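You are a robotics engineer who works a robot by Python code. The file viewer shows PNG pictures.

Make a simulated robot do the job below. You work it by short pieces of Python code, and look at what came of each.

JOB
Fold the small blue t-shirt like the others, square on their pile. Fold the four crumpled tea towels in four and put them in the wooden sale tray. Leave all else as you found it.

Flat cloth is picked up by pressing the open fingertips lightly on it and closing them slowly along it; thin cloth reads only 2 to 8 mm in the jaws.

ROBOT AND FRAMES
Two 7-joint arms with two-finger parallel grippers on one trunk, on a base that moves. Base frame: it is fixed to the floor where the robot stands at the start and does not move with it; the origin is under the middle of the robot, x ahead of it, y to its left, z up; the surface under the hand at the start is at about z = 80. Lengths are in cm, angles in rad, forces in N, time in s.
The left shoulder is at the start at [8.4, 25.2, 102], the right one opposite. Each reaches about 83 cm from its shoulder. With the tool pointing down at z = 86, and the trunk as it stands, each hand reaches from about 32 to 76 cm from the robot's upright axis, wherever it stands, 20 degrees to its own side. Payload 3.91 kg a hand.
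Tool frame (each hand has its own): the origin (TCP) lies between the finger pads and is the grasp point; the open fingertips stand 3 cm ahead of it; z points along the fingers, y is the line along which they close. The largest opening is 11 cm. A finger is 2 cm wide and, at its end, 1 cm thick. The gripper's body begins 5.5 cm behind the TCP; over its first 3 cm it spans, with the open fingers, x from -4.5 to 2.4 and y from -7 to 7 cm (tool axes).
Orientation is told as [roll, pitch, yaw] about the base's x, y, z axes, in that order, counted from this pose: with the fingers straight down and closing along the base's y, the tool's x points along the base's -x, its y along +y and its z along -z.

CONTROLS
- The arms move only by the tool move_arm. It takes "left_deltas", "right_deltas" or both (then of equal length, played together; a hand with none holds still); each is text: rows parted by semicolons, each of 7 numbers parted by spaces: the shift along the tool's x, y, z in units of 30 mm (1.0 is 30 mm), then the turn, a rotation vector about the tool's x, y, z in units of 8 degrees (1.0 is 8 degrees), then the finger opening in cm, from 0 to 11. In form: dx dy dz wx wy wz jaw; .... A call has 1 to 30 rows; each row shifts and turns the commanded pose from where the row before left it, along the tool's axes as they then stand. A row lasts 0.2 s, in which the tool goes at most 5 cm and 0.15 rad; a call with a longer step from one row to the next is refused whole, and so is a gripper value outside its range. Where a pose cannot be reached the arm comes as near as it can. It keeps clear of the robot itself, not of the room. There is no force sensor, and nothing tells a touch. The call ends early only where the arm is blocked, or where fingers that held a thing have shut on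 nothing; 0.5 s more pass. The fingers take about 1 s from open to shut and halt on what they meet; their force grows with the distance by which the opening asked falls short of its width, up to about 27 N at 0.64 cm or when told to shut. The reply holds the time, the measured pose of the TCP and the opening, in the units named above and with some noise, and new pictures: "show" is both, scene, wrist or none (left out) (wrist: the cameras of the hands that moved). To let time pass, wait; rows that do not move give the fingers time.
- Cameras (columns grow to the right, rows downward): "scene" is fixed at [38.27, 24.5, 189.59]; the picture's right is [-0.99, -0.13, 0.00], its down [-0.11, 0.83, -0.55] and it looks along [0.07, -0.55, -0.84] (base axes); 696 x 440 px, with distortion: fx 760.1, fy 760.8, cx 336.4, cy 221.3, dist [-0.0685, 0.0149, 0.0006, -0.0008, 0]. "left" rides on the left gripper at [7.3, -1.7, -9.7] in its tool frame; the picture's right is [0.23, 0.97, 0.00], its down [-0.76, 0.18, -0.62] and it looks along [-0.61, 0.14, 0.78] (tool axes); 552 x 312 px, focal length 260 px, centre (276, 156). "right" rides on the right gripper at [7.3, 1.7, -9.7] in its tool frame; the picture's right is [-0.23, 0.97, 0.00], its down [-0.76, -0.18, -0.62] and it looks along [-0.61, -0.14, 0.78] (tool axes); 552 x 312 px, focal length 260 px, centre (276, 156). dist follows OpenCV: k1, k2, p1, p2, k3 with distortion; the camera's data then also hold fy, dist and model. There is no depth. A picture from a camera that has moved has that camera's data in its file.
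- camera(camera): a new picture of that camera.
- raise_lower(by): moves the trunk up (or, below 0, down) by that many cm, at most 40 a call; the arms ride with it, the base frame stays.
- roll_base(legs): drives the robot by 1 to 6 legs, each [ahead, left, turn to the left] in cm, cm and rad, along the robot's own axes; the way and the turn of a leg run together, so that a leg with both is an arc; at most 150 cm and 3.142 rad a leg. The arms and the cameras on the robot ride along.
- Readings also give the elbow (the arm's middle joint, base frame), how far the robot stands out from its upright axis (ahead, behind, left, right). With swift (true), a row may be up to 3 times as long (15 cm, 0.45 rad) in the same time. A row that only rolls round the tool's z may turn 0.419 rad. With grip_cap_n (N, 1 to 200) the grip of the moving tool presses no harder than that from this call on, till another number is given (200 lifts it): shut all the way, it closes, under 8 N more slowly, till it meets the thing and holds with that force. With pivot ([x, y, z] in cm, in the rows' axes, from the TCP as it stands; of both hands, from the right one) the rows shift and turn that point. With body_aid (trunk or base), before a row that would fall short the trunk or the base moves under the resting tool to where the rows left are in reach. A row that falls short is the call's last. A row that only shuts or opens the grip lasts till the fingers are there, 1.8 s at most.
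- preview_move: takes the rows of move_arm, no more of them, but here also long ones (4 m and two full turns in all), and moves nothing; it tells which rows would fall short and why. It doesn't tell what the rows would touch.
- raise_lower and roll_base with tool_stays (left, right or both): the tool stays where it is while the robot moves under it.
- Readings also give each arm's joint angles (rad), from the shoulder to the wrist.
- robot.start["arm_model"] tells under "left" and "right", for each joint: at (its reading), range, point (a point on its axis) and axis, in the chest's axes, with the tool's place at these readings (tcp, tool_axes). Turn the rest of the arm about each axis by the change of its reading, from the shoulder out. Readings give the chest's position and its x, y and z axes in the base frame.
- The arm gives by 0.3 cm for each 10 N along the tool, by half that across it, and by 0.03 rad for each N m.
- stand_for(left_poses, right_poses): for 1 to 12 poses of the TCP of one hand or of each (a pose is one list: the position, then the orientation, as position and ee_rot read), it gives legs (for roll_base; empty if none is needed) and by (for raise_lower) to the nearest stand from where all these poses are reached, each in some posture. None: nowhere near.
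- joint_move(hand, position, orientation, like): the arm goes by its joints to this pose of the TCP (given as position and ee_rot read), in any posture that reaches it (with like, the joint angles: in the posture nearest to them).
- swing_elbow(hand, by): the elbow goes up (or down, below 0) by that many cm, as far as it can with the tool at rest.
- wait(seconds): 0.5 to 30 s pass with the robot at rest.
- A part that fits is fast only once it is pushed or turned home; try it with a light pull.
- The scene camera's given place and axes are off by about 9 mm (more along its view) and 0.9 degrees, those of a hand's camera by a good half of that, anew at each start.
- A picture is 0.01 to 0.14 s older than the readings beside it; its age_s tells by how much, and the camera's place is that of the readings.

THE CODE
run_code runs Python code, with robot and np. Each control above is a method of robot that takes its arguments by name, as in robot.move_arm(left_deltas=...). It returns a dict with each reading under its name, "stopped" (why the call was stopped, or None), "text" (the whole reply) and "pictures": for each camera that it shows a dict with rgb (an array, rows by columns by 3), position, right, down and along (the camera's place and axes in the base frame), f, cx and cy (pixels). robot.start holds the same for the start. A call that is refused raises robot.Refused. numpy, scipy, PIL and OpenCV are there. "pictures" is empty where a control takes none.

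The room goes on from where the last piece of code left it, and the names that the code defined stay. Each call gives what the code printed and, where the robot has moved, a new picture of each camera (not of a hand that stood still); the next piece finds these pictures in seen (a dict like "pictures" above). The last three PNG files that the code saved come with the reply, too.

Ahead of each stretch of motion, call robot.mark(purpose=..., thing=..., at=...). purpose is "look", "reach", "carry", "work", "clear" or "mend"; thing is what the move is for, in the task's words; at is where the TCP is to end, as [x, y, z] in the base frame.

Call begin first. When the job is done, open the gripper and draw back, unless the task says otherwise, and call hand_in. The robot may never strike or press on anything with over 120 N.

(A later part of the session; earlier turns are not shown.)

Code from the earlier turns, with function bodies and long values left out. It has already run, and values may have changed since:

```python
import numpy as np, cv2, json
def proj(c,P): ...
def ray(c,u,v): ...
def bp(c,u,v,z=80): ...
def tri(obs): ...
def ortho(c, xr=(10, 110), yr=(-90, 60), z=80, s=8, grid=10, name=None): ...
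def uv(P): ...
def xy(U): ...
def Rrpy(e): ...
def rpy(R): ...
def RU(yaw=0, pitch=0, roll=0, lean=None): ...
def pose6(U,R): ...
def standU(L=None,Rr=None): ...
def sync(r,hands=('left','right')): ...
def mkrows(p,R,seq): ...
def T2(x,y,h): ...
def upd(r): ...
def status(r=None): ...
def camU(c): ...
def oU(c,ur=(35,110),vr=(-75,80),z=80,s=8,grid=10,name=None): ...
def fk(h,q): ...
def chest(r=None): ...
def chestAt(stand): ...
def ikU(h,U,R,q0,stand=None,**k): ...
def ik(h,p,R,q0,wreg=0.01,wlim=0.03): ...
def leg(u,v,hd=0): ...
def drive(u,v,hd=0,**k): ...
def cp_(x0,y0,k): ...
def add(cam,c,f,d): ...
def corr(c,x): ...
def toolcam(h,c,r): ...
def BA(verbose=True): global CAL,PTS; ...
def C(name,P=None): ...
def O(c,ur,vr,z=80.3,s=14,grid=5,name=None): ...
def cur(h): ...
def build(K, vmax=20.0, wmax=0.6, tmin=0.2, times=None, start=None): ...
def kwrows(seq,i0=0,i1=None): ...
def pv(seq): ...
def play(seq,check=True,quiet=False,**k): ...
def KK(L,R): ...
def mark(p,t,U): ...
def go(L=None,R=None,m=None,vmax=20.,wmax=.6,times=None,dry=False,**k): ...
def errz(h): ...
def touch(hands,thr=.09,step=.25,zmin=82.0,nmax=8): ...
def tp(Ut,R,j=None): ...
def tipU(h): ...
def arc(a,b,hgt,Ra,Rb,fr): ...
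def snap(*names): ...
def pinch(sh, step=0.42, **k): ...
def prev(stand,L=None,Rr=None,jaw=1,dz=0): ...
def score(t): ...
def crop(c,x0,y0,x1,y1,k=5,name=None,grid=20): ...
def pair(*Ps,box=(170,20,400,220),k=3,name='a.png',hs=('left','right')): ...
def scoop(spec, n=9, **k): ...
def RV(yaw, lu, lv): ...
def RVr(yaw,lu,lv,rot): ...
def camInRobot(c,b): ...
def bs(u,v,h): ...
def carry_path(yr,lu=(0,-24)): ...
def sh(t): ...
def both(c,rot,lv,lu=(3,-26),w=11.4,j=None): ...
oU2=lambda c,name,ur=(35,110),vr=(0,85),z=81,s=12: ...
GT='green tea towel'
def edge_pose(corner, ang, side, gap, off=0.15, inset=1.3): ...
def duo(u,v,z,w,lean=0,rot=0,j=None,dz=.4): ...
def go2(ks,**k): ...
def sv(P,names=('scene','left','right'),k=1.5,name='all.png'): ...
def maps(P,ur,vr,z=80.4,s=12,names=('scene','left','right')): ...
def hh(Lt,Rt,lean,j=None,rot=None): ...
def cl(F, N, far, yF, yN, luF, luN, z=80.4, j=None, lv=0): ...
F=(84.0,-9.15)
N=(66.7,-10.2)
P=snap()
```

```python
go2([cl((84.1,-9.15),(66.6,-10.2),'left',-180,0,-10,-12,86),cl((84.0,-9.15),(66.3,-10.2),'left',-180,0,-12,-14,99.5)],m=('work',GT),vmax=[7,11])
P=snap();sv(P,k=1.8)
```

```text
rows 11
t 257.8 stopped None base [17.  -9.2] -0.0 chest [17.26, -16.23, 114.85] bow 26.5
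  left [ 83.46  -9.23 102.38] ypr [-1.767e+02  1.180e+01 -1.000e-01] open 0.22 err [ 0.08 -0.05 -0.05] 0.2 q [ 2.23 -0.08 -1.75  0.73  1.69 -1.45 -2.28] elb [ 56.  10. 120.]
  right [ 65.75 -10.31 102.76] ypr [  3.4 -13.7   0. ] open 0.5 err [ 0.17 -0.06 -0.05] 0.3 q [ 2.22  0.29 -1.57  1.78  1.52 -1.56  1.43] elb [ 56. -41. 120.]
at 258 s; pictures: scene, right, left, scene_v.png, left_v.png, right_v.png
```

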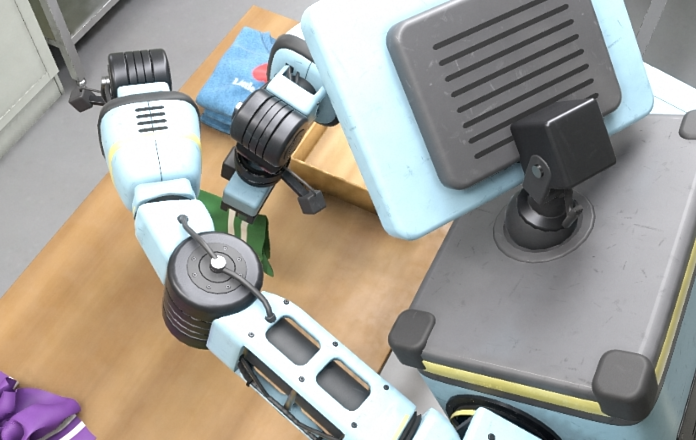

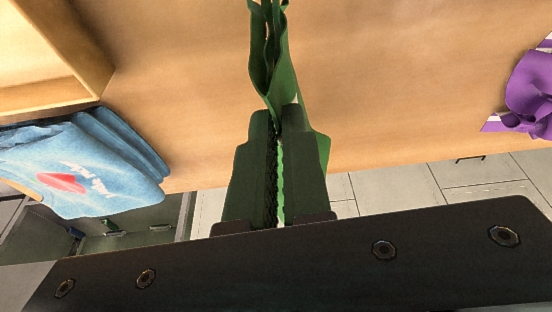

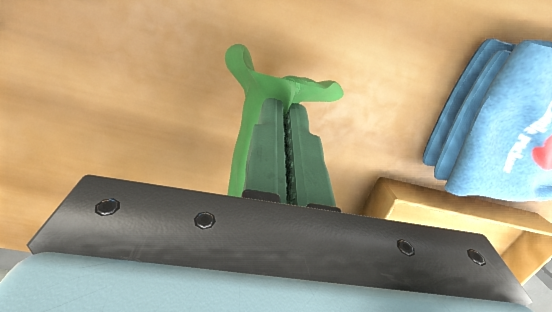

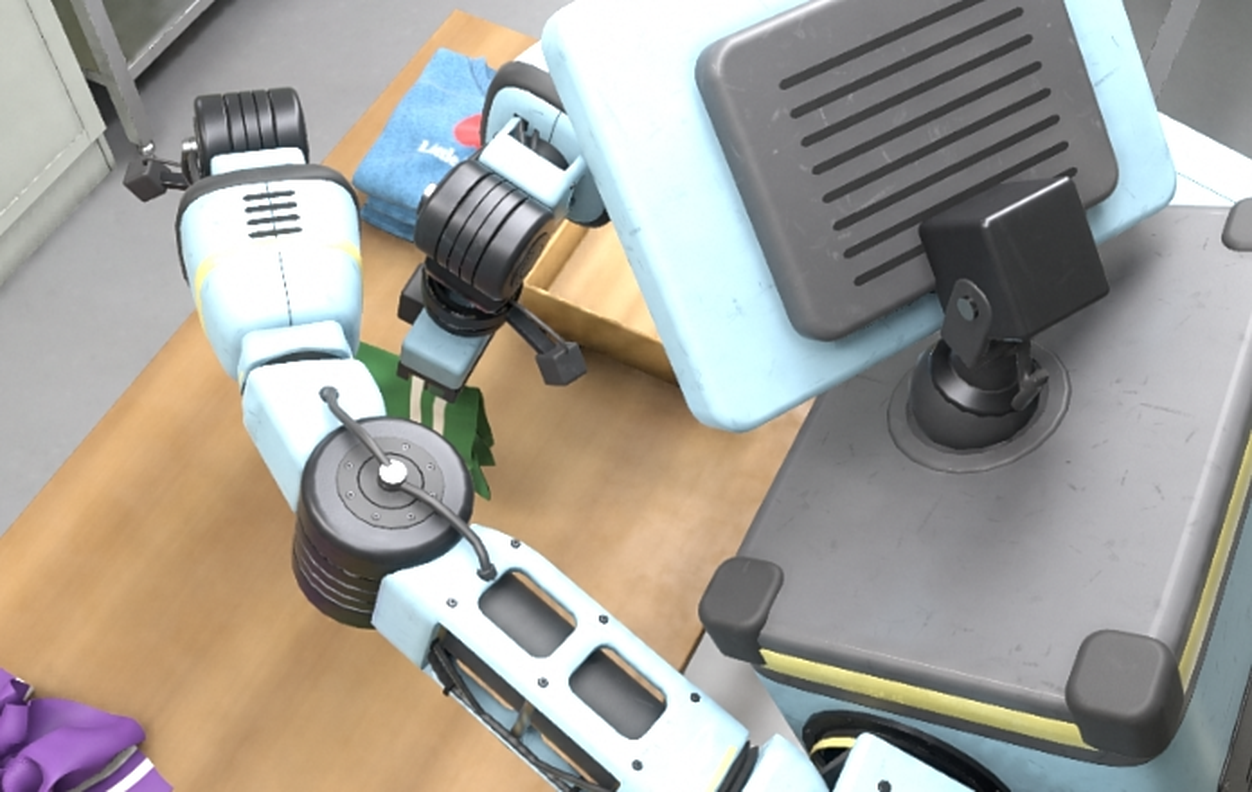

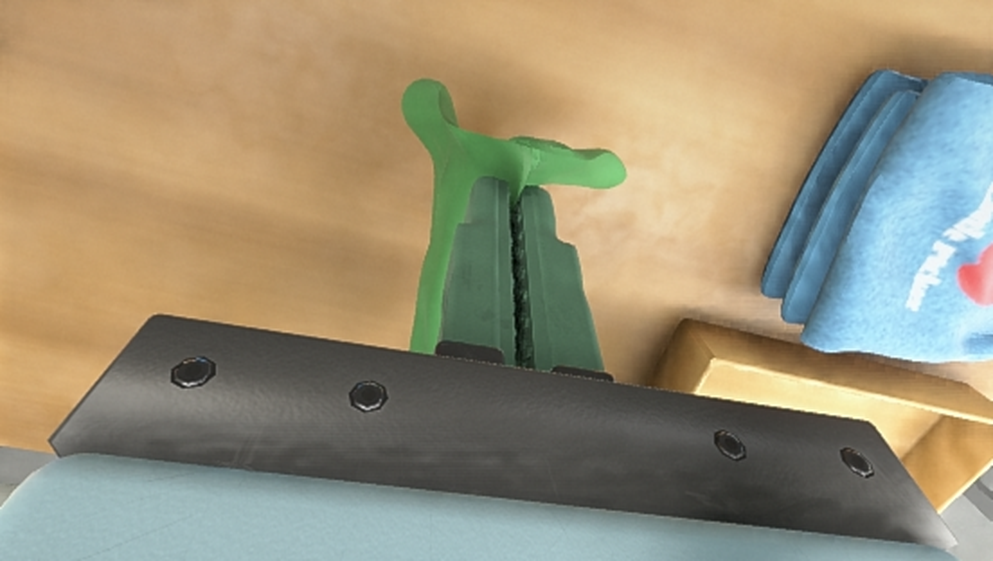

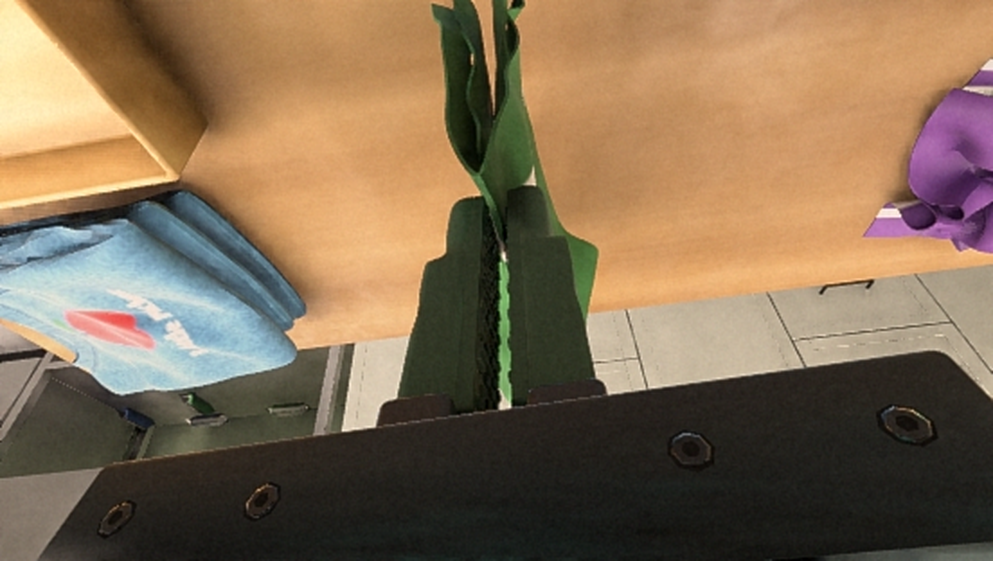

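```python
cL=C('left',P);cR=C('right',P);cS=C('scene',P)
for z in(84,86,88,90,92,95): print(z,bp(cL,237,47,z).round(1),bp(cL,345,93,z).round(1),bp(cR,331,140,z).round(1),bp(cR,243,3,z).round(1),bp(cS,271,275,z).round(1))
crop(P['left'],200,20,370,150,6,'c1.png'); crop(P['right'],220,0,350,200,5,'c2.png'); crop(P['scene'],180,170,300,290,7,'c3.png')
```

```text
84 [85.5 -5.  84. ] [ 84.1 -18.   84. ] [87.3 -4.6 84. ] [ 66.4 -12.7  84. ] [63.9 -9.5 84. ]
86 [85.7 -5.1 86. ] [ 84.4 -17.3  86. ] [84.9 -5.  86. ] [ 65.6 -12.4  86. ] [63.2 -8.6 86. ]
88 [85.9 -5.3 88. ] [ 84.7 -16.5  88. ] [82.5 -5.4 88. ] [ 64.9 -12.2  88. ] [62.5 -7.7 88. ]
90 [86.2 -5.4 90. ] [ 85.  -15.8  90. ] [80.1 -5.7 90. ] [ 64.1 -11.9  90. ] [61.8 -6.8 90. ]
92 [86.4 -5.5 92. ] [ 85.3 -15.1  92. ] [77.8 -6.1 92. ] [ 63.4 -11.7  92. ] [61.1 -5.9 92. ]
95 [86.7 -5.7 95. ] [ 85.8 -14.   95. ] [74.2 -6.7 95. ] [ 62.3 -11.3  95. ] [60.1 -4.6 95. ]
at 258 s; pictures: c1.png, c2.png, c3.png
```

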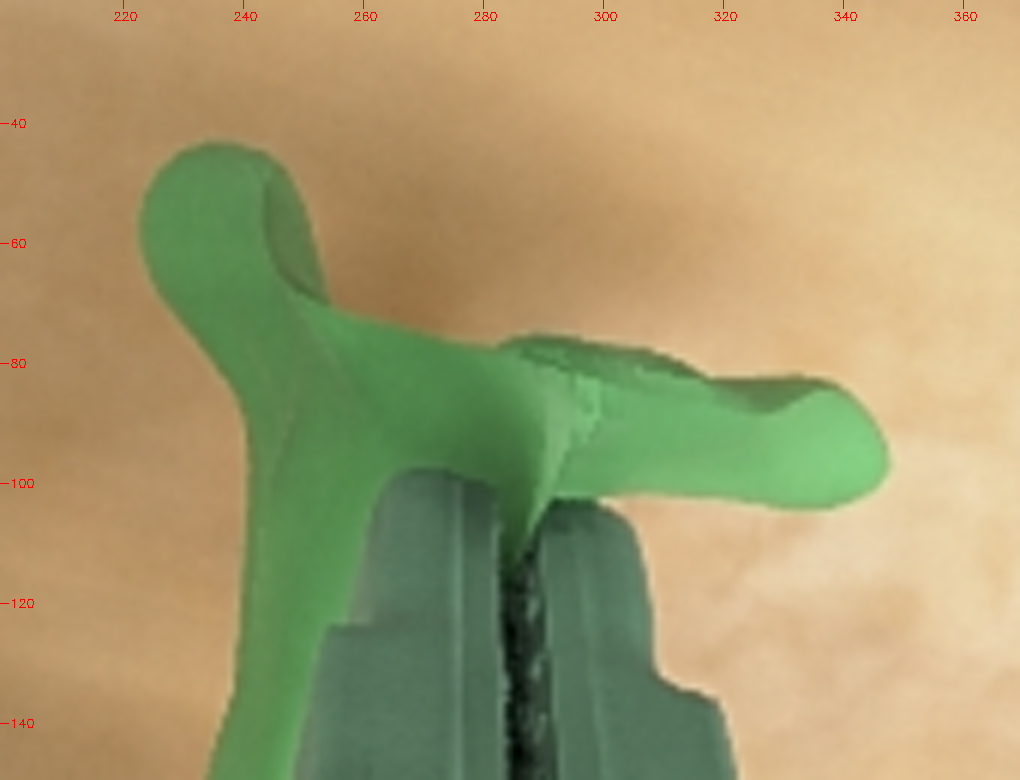

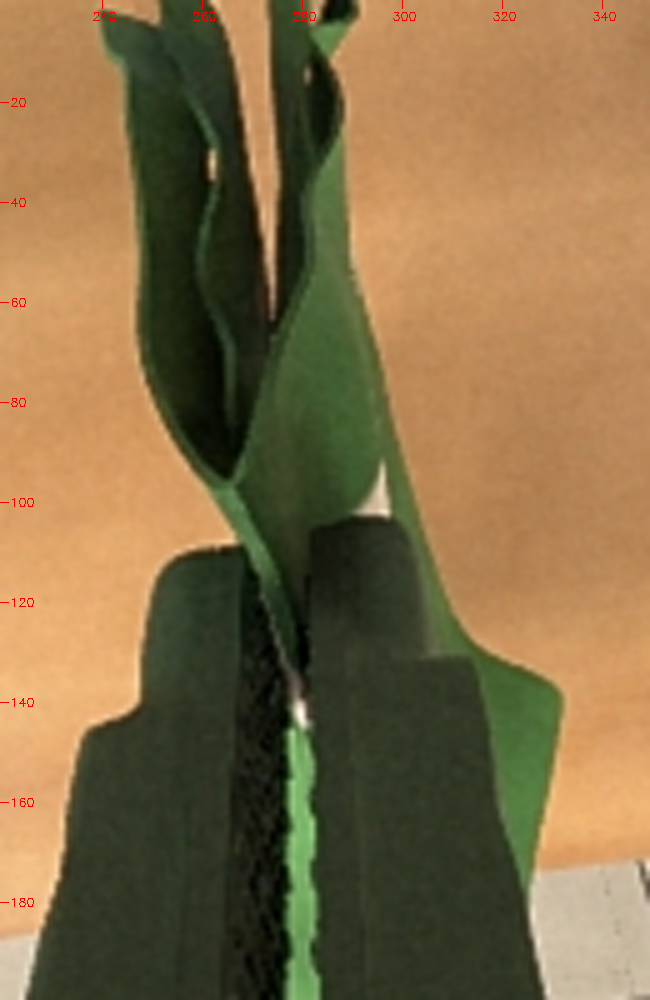

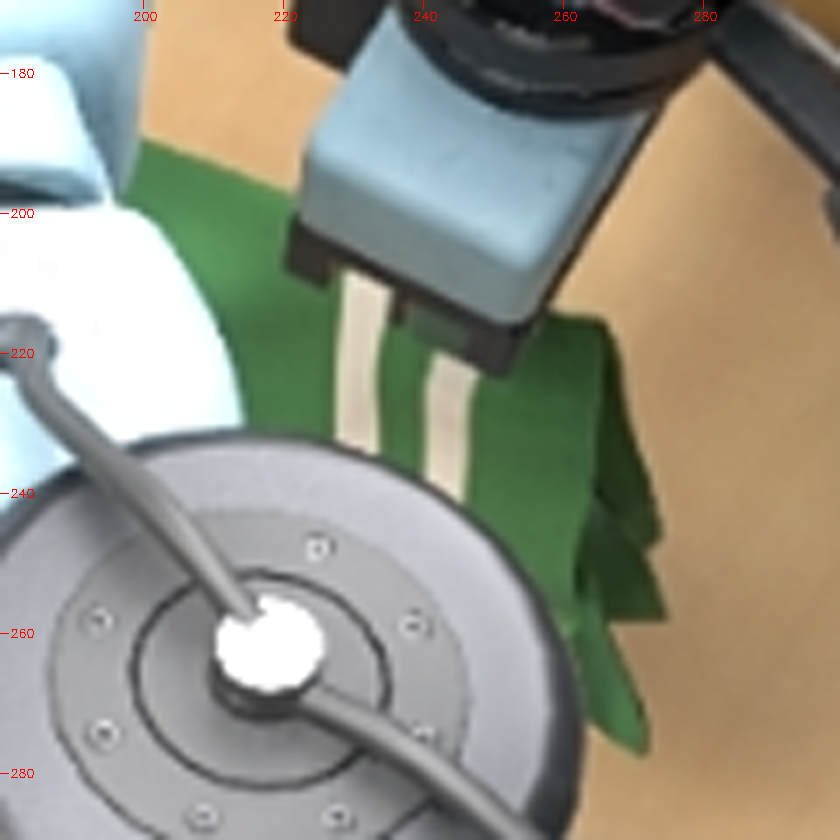

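```python
W=float(np.linalg.norm((tipU('left')-tipU('right'))[:2]));print(W)
def du2(u,v,z,w,rot,lu=0,lv=0,j=None,dz=.4):
    # hands side by side along the direction rot+90; lu,lv = lean in the table frame
    e=np.array([-np.sin(np.radians(rot)),np.cos(np.radians(rot)),0]);c=np.array([u,v,z],float)
    return tp(c+e*w/2,RV(-90+rot,lu,lv),j),tp(c-e*w/2+[0,0,dz],RV(90+rot,lu,lv),j)
kr=[du2(68,-9.5,102,W,-50,-13),du2(56,-9.2,104,W,0,-12)]
go2(kr,dry=True)
lay=[(39,97.5,-12),(47.5,92.5,-6),(55.5,89.3,0),(62.5,86.3,6),(66.6,82.8,10)]
for st in[(0,-45,0),(2,-42,0),(4,-42,0),(0,-38,0)]:
    ks=[du2(st[0]+39,st[1],104,W,0,-12)]+[du2(u,-45.3,z,W,0,l) for u,z,l in lay]
    print(st,sh(prev(st,[k[0] for k in ks],[k[1] for k in ks])))
```

```text
17.731116716101106
13 every row is in reach
(0, -45, 0) left hand would fall short: row 6 (row 6: the arm is stretched; short by 2.4 cm and 0.035 rad) | right hand would fall short: row 6 (row 6: the arm is stretched; short by 1.9 cm and 0.017 rad)
(2, -42, 0) left hand would fall short: row 6 (row 6: the arm is stretched; short by 1.3 cm and 0.017 rad)
(4, -42, 0) every row is in reach
(0, -38, 0) left hand would fall short: row 6 (row 6: the arm is stretched; short by 4.6 cm and 0.052 rad) | right hand would fall short: row 6 (row 6: the arm is stretched; short by 0.7 cm and 0.0 rad)
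at 261 s; pictures: scene
```

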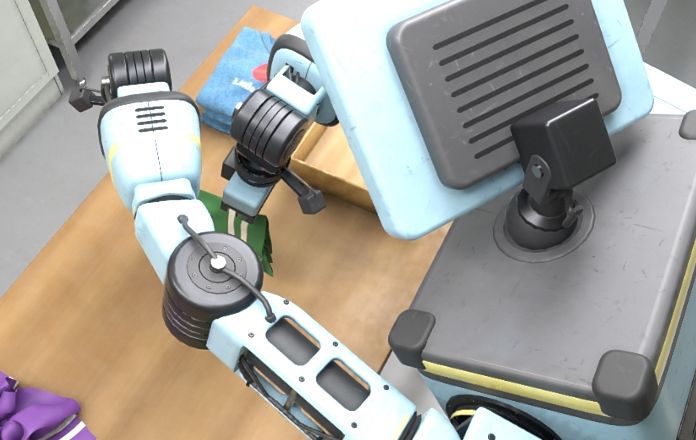

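```python
kr=[du2(66,-9.5,101.5,W,-48,-13),du2(51,-9.2,102.5,W,0,-12)]
go2(kr,m=('carry',GT),vmax=16,wmax=.55)
mark('carry',GT,(39,-36,105))
drive(5,-45,0)
P=snap();sv(P,k=1.8)
```

```text
rows 14
t 264.2 stopped None base [17.  -9.2] -0.0 chest [17.33, -16.27, 114.69] bow 26.7
  left [ 50.52  -0.37 105.37] ypr [-90.    0.2  11.9] open 0.22 err [ 0.14 -0.03 -0.06] 0.2 q [ 2.61  0.51 -1.71  2.36  1.82 -1.38  0.23] elb [ 50.  30. 130.]
  right [ 50.51 -18.08 105.82] ypr [ 90.2  -0.2 -11.8] open 0.5 err [ 0.14 -0.02 -0.01] 0.3 q [ 2.3   0.52 -1.4   2.37  1.74 -1.67  0.28] elb [ 53. -48. 122.]
t 268.0 stopped None base [  5.9 -44.5] 0.1 chest [-6.29, -45.1, 114.68] bow 26.7
  left [ 38.65 -35.7  105.37] ypr [-90.1   0.2  11.9] open 0.22 err [0. 0. 0.] 0.0 q [ 2.61  0.51 -1.71  2.36  1.82 -1.38  0.23] elb [ 38.  -6. 130.]
  right [ 38.6  -53.44 105.79] ypr [ 90.1  -0.2 -11.8] open 0.5 err [0. 0. 0.] 0.0 q [ 2.3   0.52 -1.4   2.37  1.74 -1.67  0.28] elb [ 41. -84. 122.]
at 268 s; pictures: scene, right, left, scene_v.png, left_v.png, right_v.png
```

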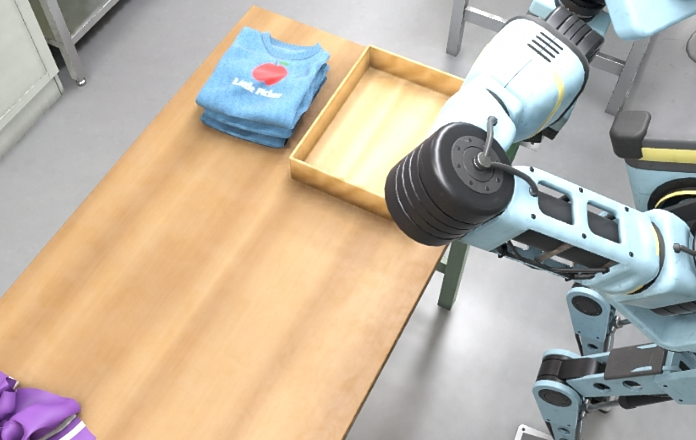

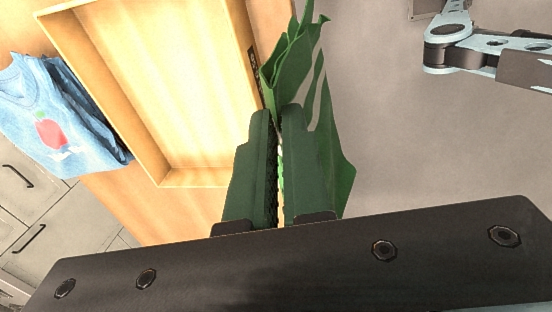

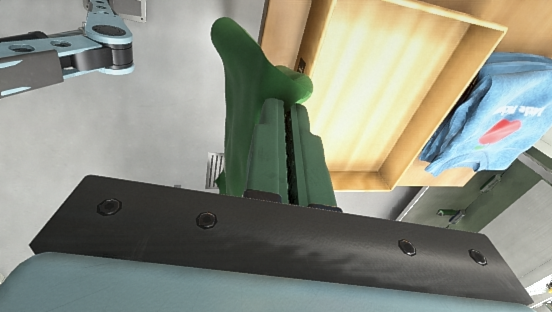

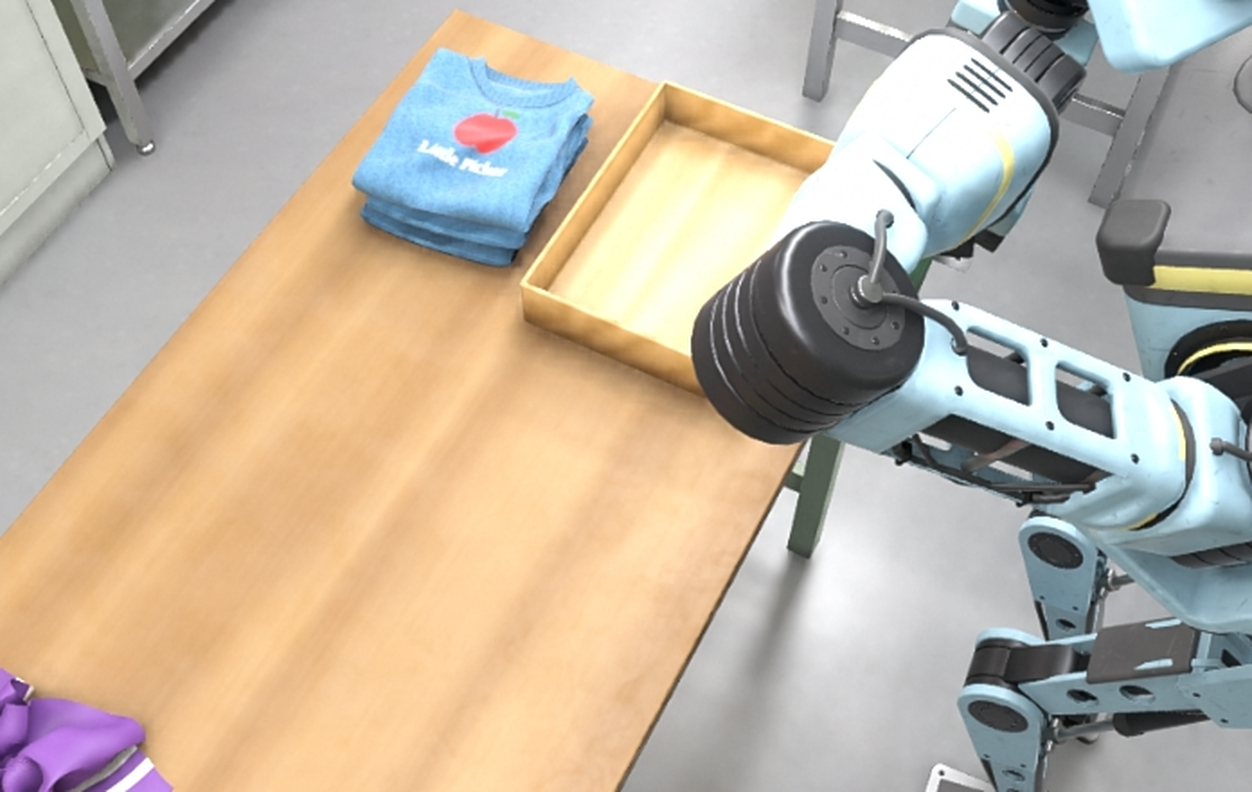

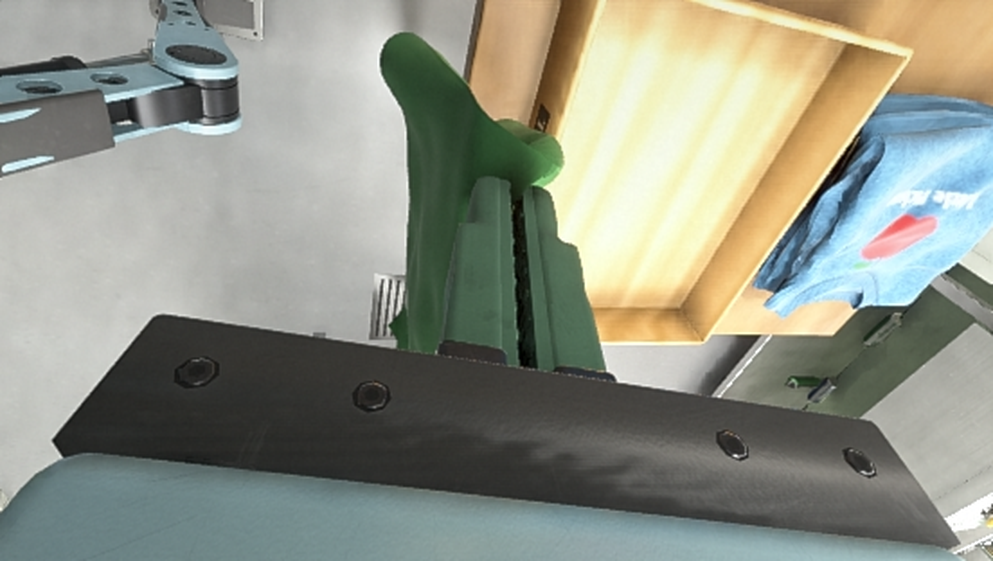

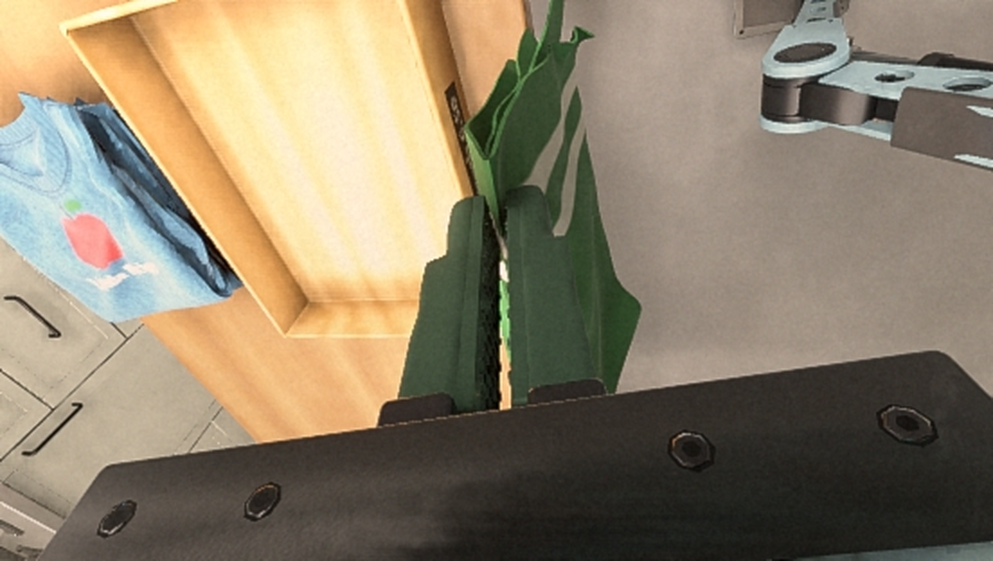

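```python
O(C('left',P),(35,80),(-68,-22),85.7,14,5,'o_l.png');O(C('right',P),(35,80),(-68,-22),85.7,14,5,'o_r.png')
crop(P['right'],220,20,300,130,8,'c1.png')
```

```text
at 268 s; pictures: o_l.png, o_r.png, c1.png
```

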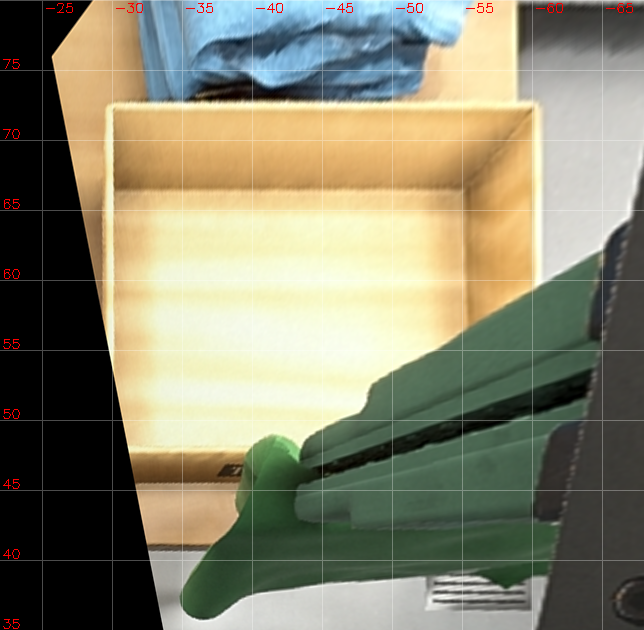

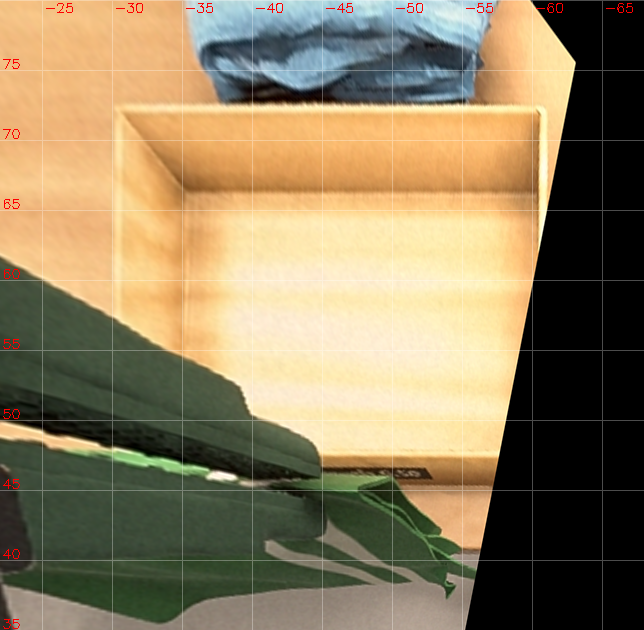

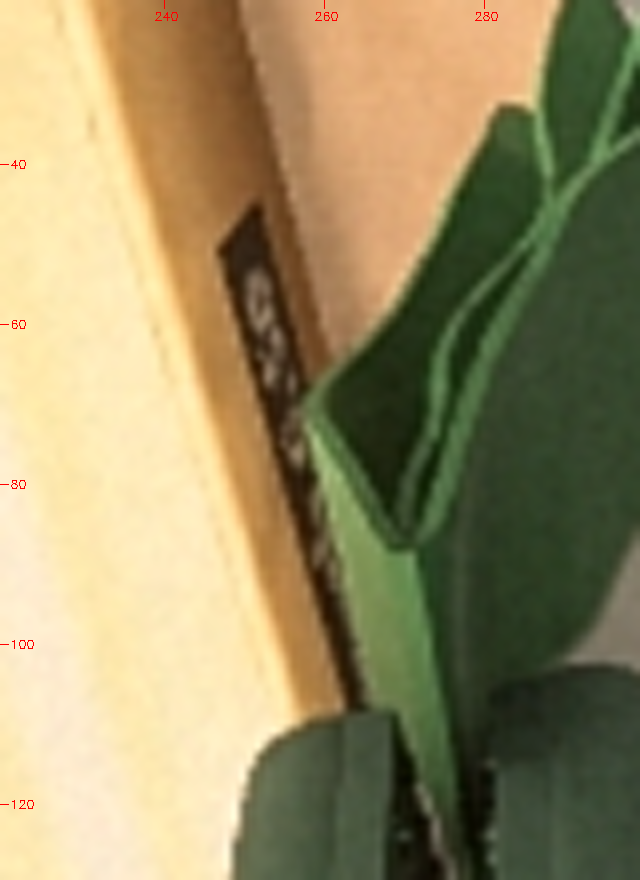

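```python
crop(P['left'],200,10,340,140,7,'c1.png'); crop(P['right'],240,0,380,230,4,'c2.png')
cL=C('left',P);cR=C('right',P)
for z in(86,88,90,92,95,98,100): print(z,bp(cL,306,88,z).round(1),bp(cL,222,25,z).round(1),bp(cR,355,170,z).round(1))
print(cL['position'],tipU('left'))
```

```text
86 [ 47.7 -41.1  86. ] [ 36.8 -35.6  86. ] [ 35.6 -33.9  86. ]
88 [ 46.8 -40.2  88. ] [ 36.6 -35.1  88. ] [ 35.6 -35.8  88. ]
90 [ 45.9 -39.3  90. ] [ 36.5 -34.6  90. ] [ 35.5 -37.7  90. ]
92 [ 45.  -38.4  92. ] [ 36.3 -34.1  92. ] [ 35.5 -39.6  92. ]
95 [ 43.7 -37.1  95. ] [ 36.1 -33.3  95. ] [ 35.5 -42.4  95. ]
98 [ 42.3 -35.8  98. ] [ 35.9 -32.6  98. ] [ 35.4 -45.2  98. ]
100 [ 41.4 -34.9 100. ] [ 35.7 -32.1 100. ] [ 35.4 -47.1 100. ]
[ 34.6399327  -28.38460804 114.94918291] [ 39.27441031 -35.69064675 102.43468585]
at 268 s; pictures: c1.png, c2.png
```

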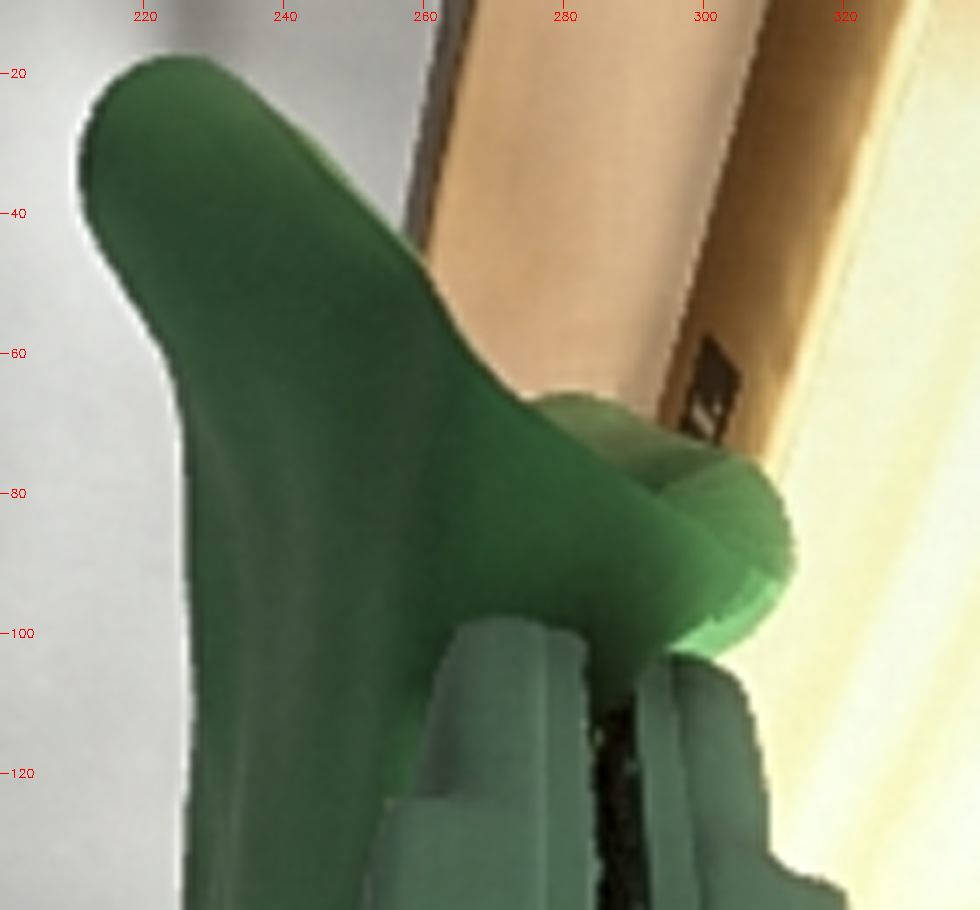

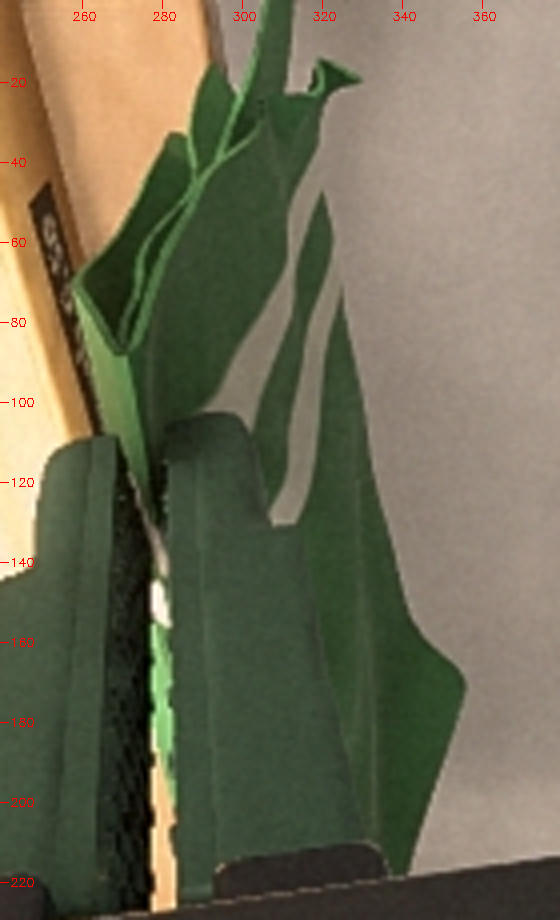

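```python
lay=[(40,-44.2,97,-12),(47.5,-44.6,92.5,-6),(55.5,-45,89.3,0),(62.5,-45,86.3,6),(66.8,-45,83.0,10)]
ks=[du2(u,v,z,W,0,l) for u,v,z,l in lay]
go2(ks,m=('carry',GT),vmax=[12,14,14,11,6])
P=snap();sv(P,k=1.8)
```

```text
rows 17
t 272.4 stopped None base [  5.9 -44.6] 0.1 chest [-6.36, -45.12, 114.69] bow 26.7
  left [ 67.27 -36.13  86.  ] ypr [-90.1  -0.2  -9.6] open 0.22 err [-0.05  0.    0.05] 0.5 q [ 1.99  0.07 -1.86  0.75  1.86 -1.47 -0.92] elb [ 45. -20. 111.]
  right [ 67.25 -53.9   86.37] ypr [89.8 -0.1  9.6] open 0.48 err [-0.07 -0.03  0.02] 0.5 q [ 1.9   0.13 -1.6   0.8   1.61 -1.57 -0.89] elb [ 45. -71. 109.]
at 272 s; pictures: scene, right, left, scene_v.png, left_v.png, right_v.png
```

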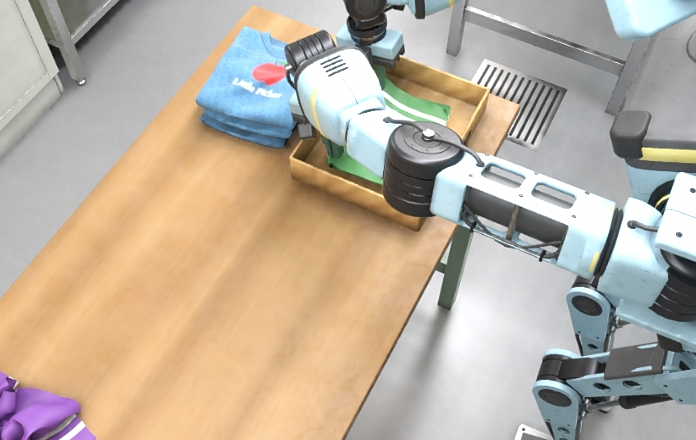

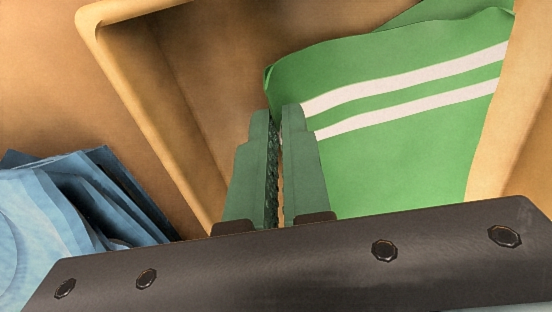

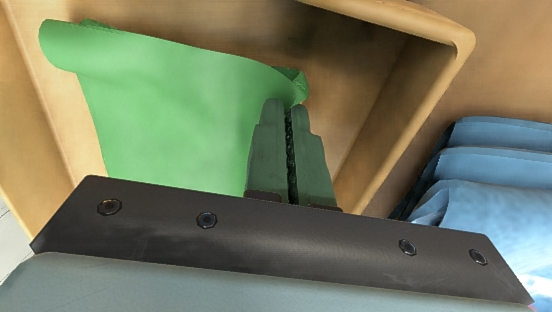

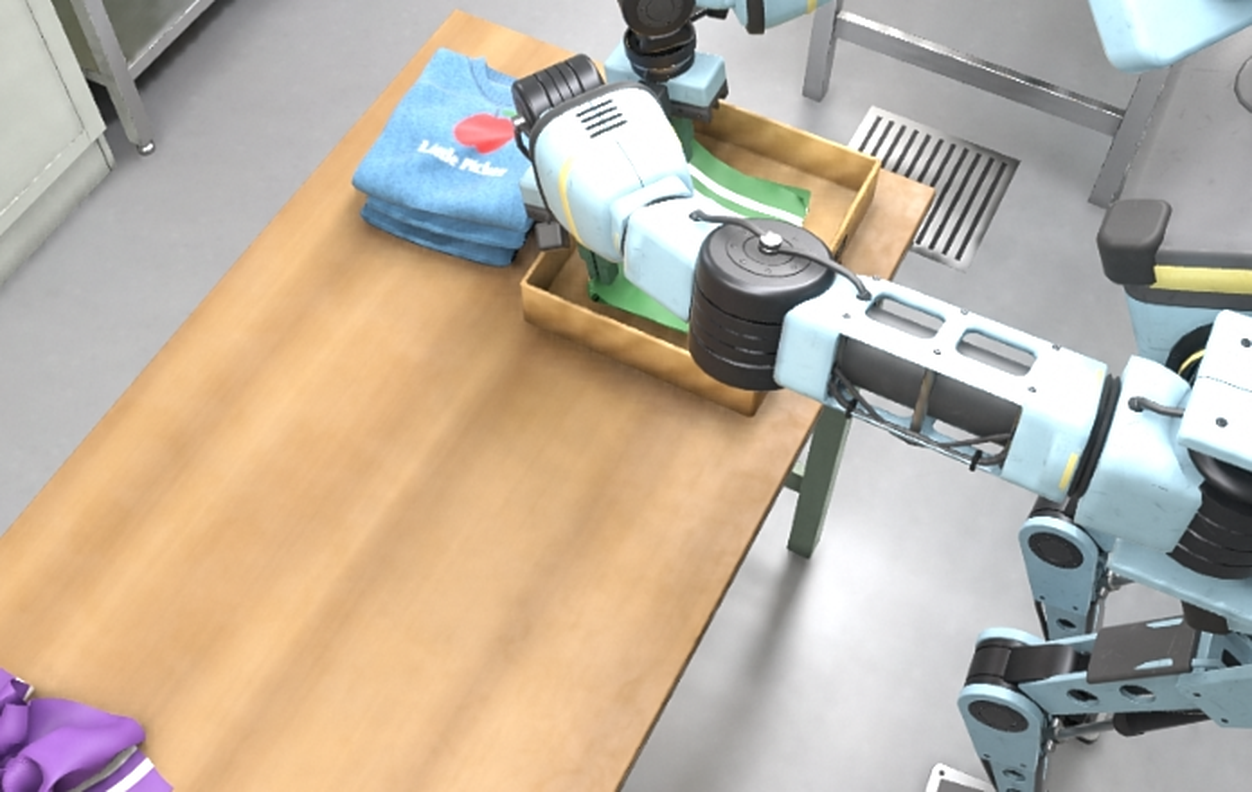

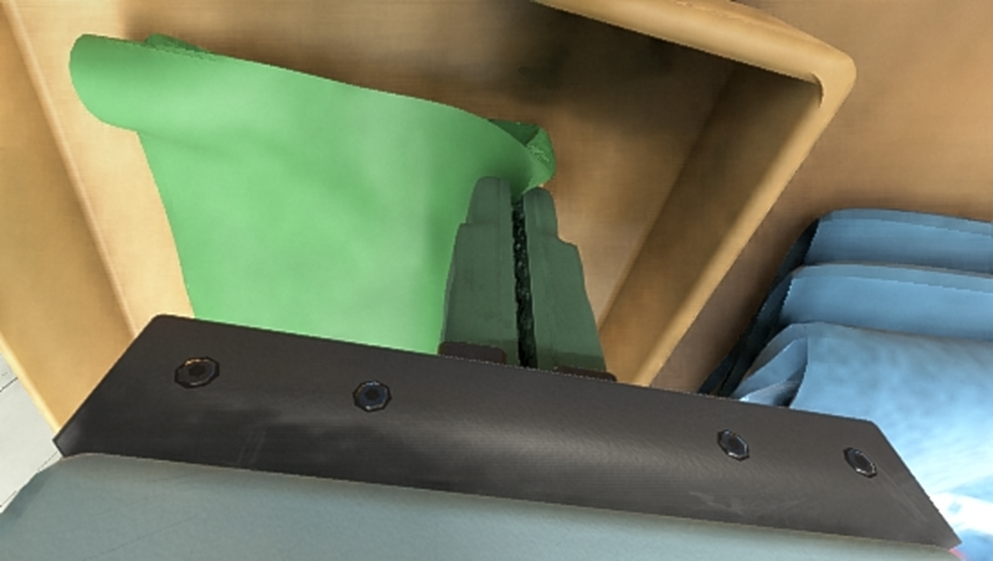

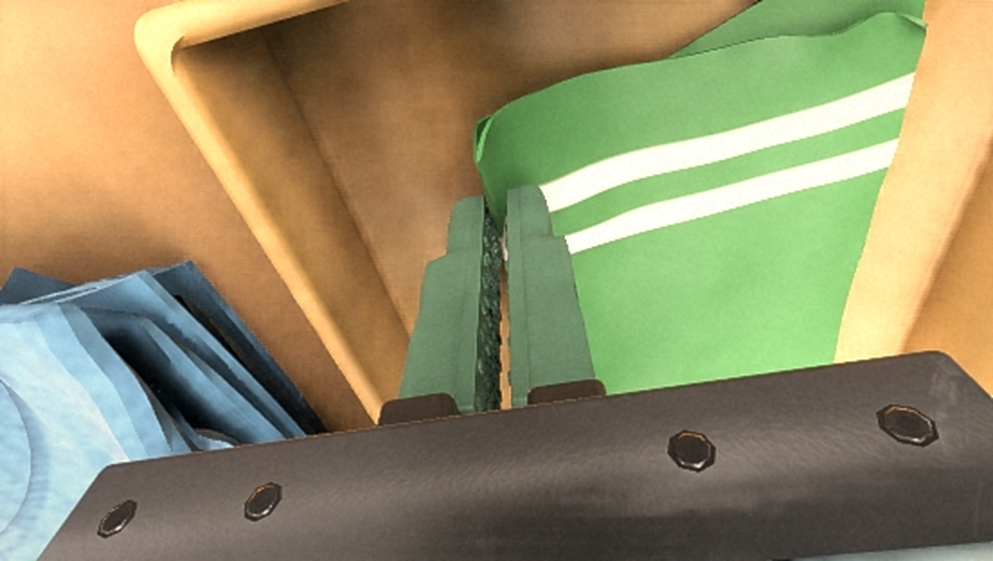

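```python
ks=[du2(67.3,-45,82.8,W,0,10,j=1.3),du2(67.6,-45,83.3,W,0,8,j=2.6),du2(66.5,-45,89,W,0,3,j=2.9),du2(57,-45,98,W,0,0,j=2.9),du2(51,-45,100,W,0,0,j=2.9)]
go2(ks,m=('clear',GT),times=[.4,.3,.55,.7,.45])
P=snap();maps(P,(42,78),(-64,-26),81.3,18)
```

```text
rows 12
t 275.3 stopped None base [  5.9 -44.6] 0.1 chest [-6.33, -45.13, 114.74] bow 26.6
  left [ 50.94 -36.17 102.95] ypr [-90.   0.   0.] open 2.91 err [-0.06 -0.03 -0.05] 0.0 q [ 2.44  0.45 -1.81  1.85  1.91 -1.42 -0.25] elb [ 41.  -7. 125.]
  right [ 50.97 -53.91 103.33] ypr [90.  -0.1 -0.1] open 2.97 err [-0.03 -0.05 -0.07] 0.2 q [ 2.19  0.51 -1.5   1.87  1.74 -1.67 -0.2 ] elb [ 42. -83. 119.]
at 275 s; pictures: scene, right, left, o_scene.png, o_left.png, o_right.png
```

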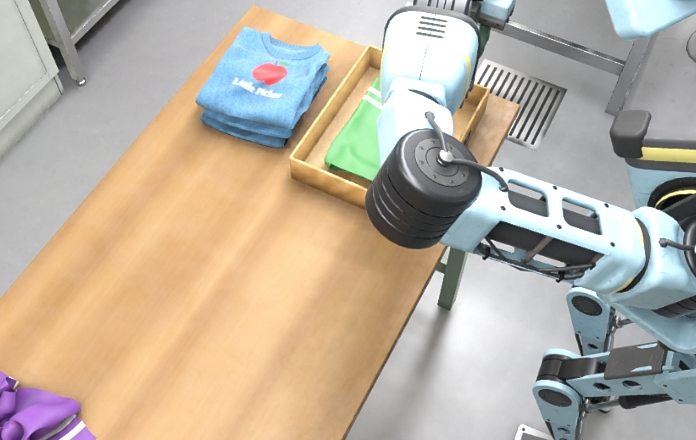

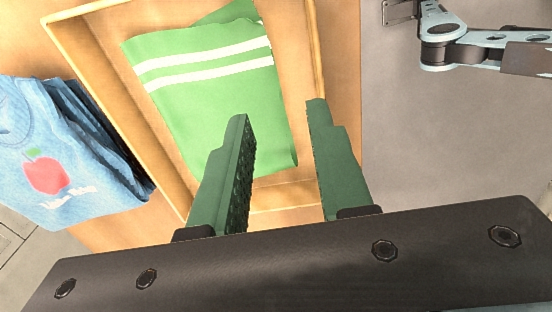

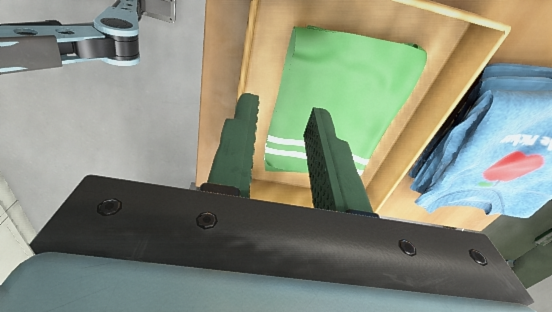

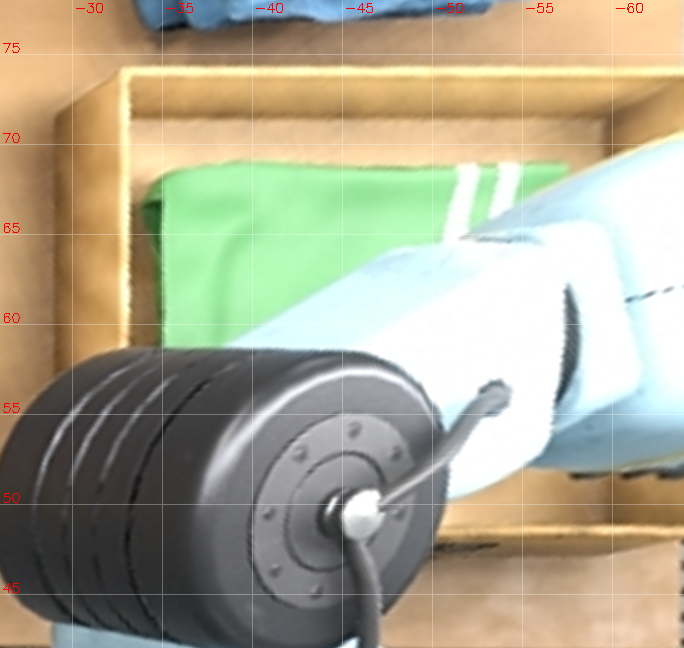

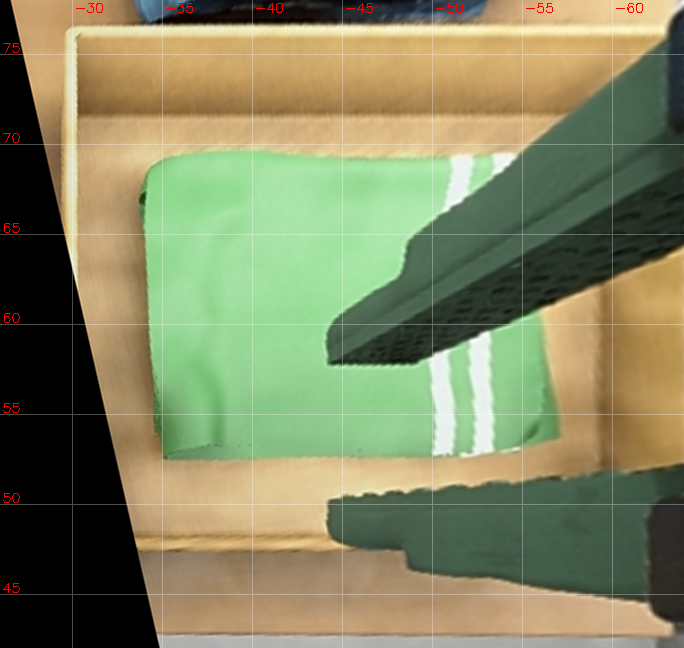

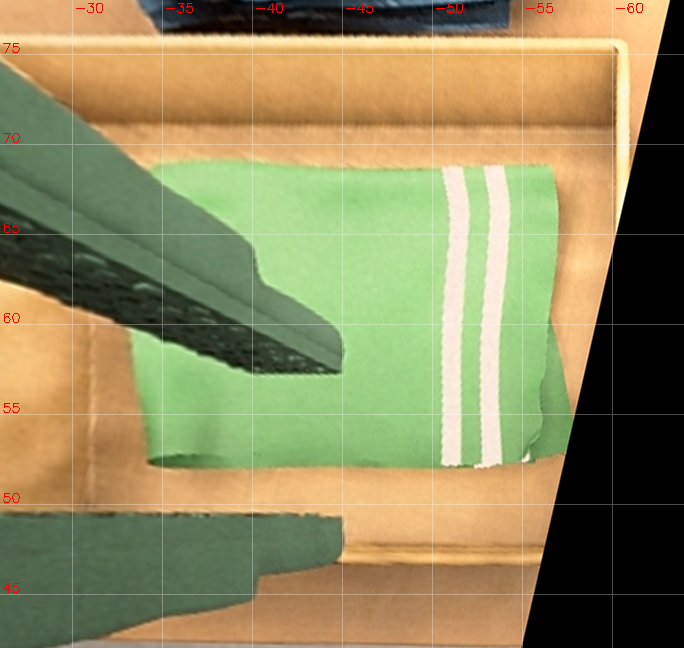

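```python
YT='yellow tea towel';PT='purple tea towel';KT='pink tea towel'
mark('reach',YT,(50,61,103))
r=drive(5,52,0);print(r['text'][:400])
P=snap();sv(P,('left','right'),1.8);O(C('scene',P),(40,102),(10,75),81,11,5,'o_s.png')
```

```text
t 284.1 stopped None base [ 4.6 52.5] 0.0 chest [27.26, 46.17, 114.74] bow 26.6
  left [ 50.17  60.95 102.93] ypr [-90.3   0.   -0.1] open 2.91 err [0. 0. 0.] 0.0 q [ 2.44  0.45 -1.81  1.84  1.91 -1.42 -0.25] elb [ 40.  90. 125.]
  right [ 50.11  43.2  103.35] ypr [89.8  0.   0. ] open 2.97 err [0. 0. 0.] 0.0 q [ 2.19  0.51 -1.5   1.86  1.74 -1.67 -0.2 ] elb [ 41.  14. 119.]
clock: 284.1
left_position: [68.48, 39.28, 102.93]
left_ee_rot: [-0.002, 0.0, -1.938]
left_opening: 2.91
left_joint angles: [2.438, 0.452, -1.81, 1.845, 1.908, -1.424, -0.251]
left_elbow: [69.19, 69.89, 125.41]
right_position: [62.15, 22.7, 103.35]
right_ee_rot: [0.0, 0.0, 1.206]
right_opening: 2.97
right_joint angles: [2.189, 0.51, -1.499, 1.864, 1.742, -1.67, -0.201]
right_elbow: [43.29, -1.49,
at 284 s; pictures: scene, right, left, left_v.png, right_v.png, o_s.png
```

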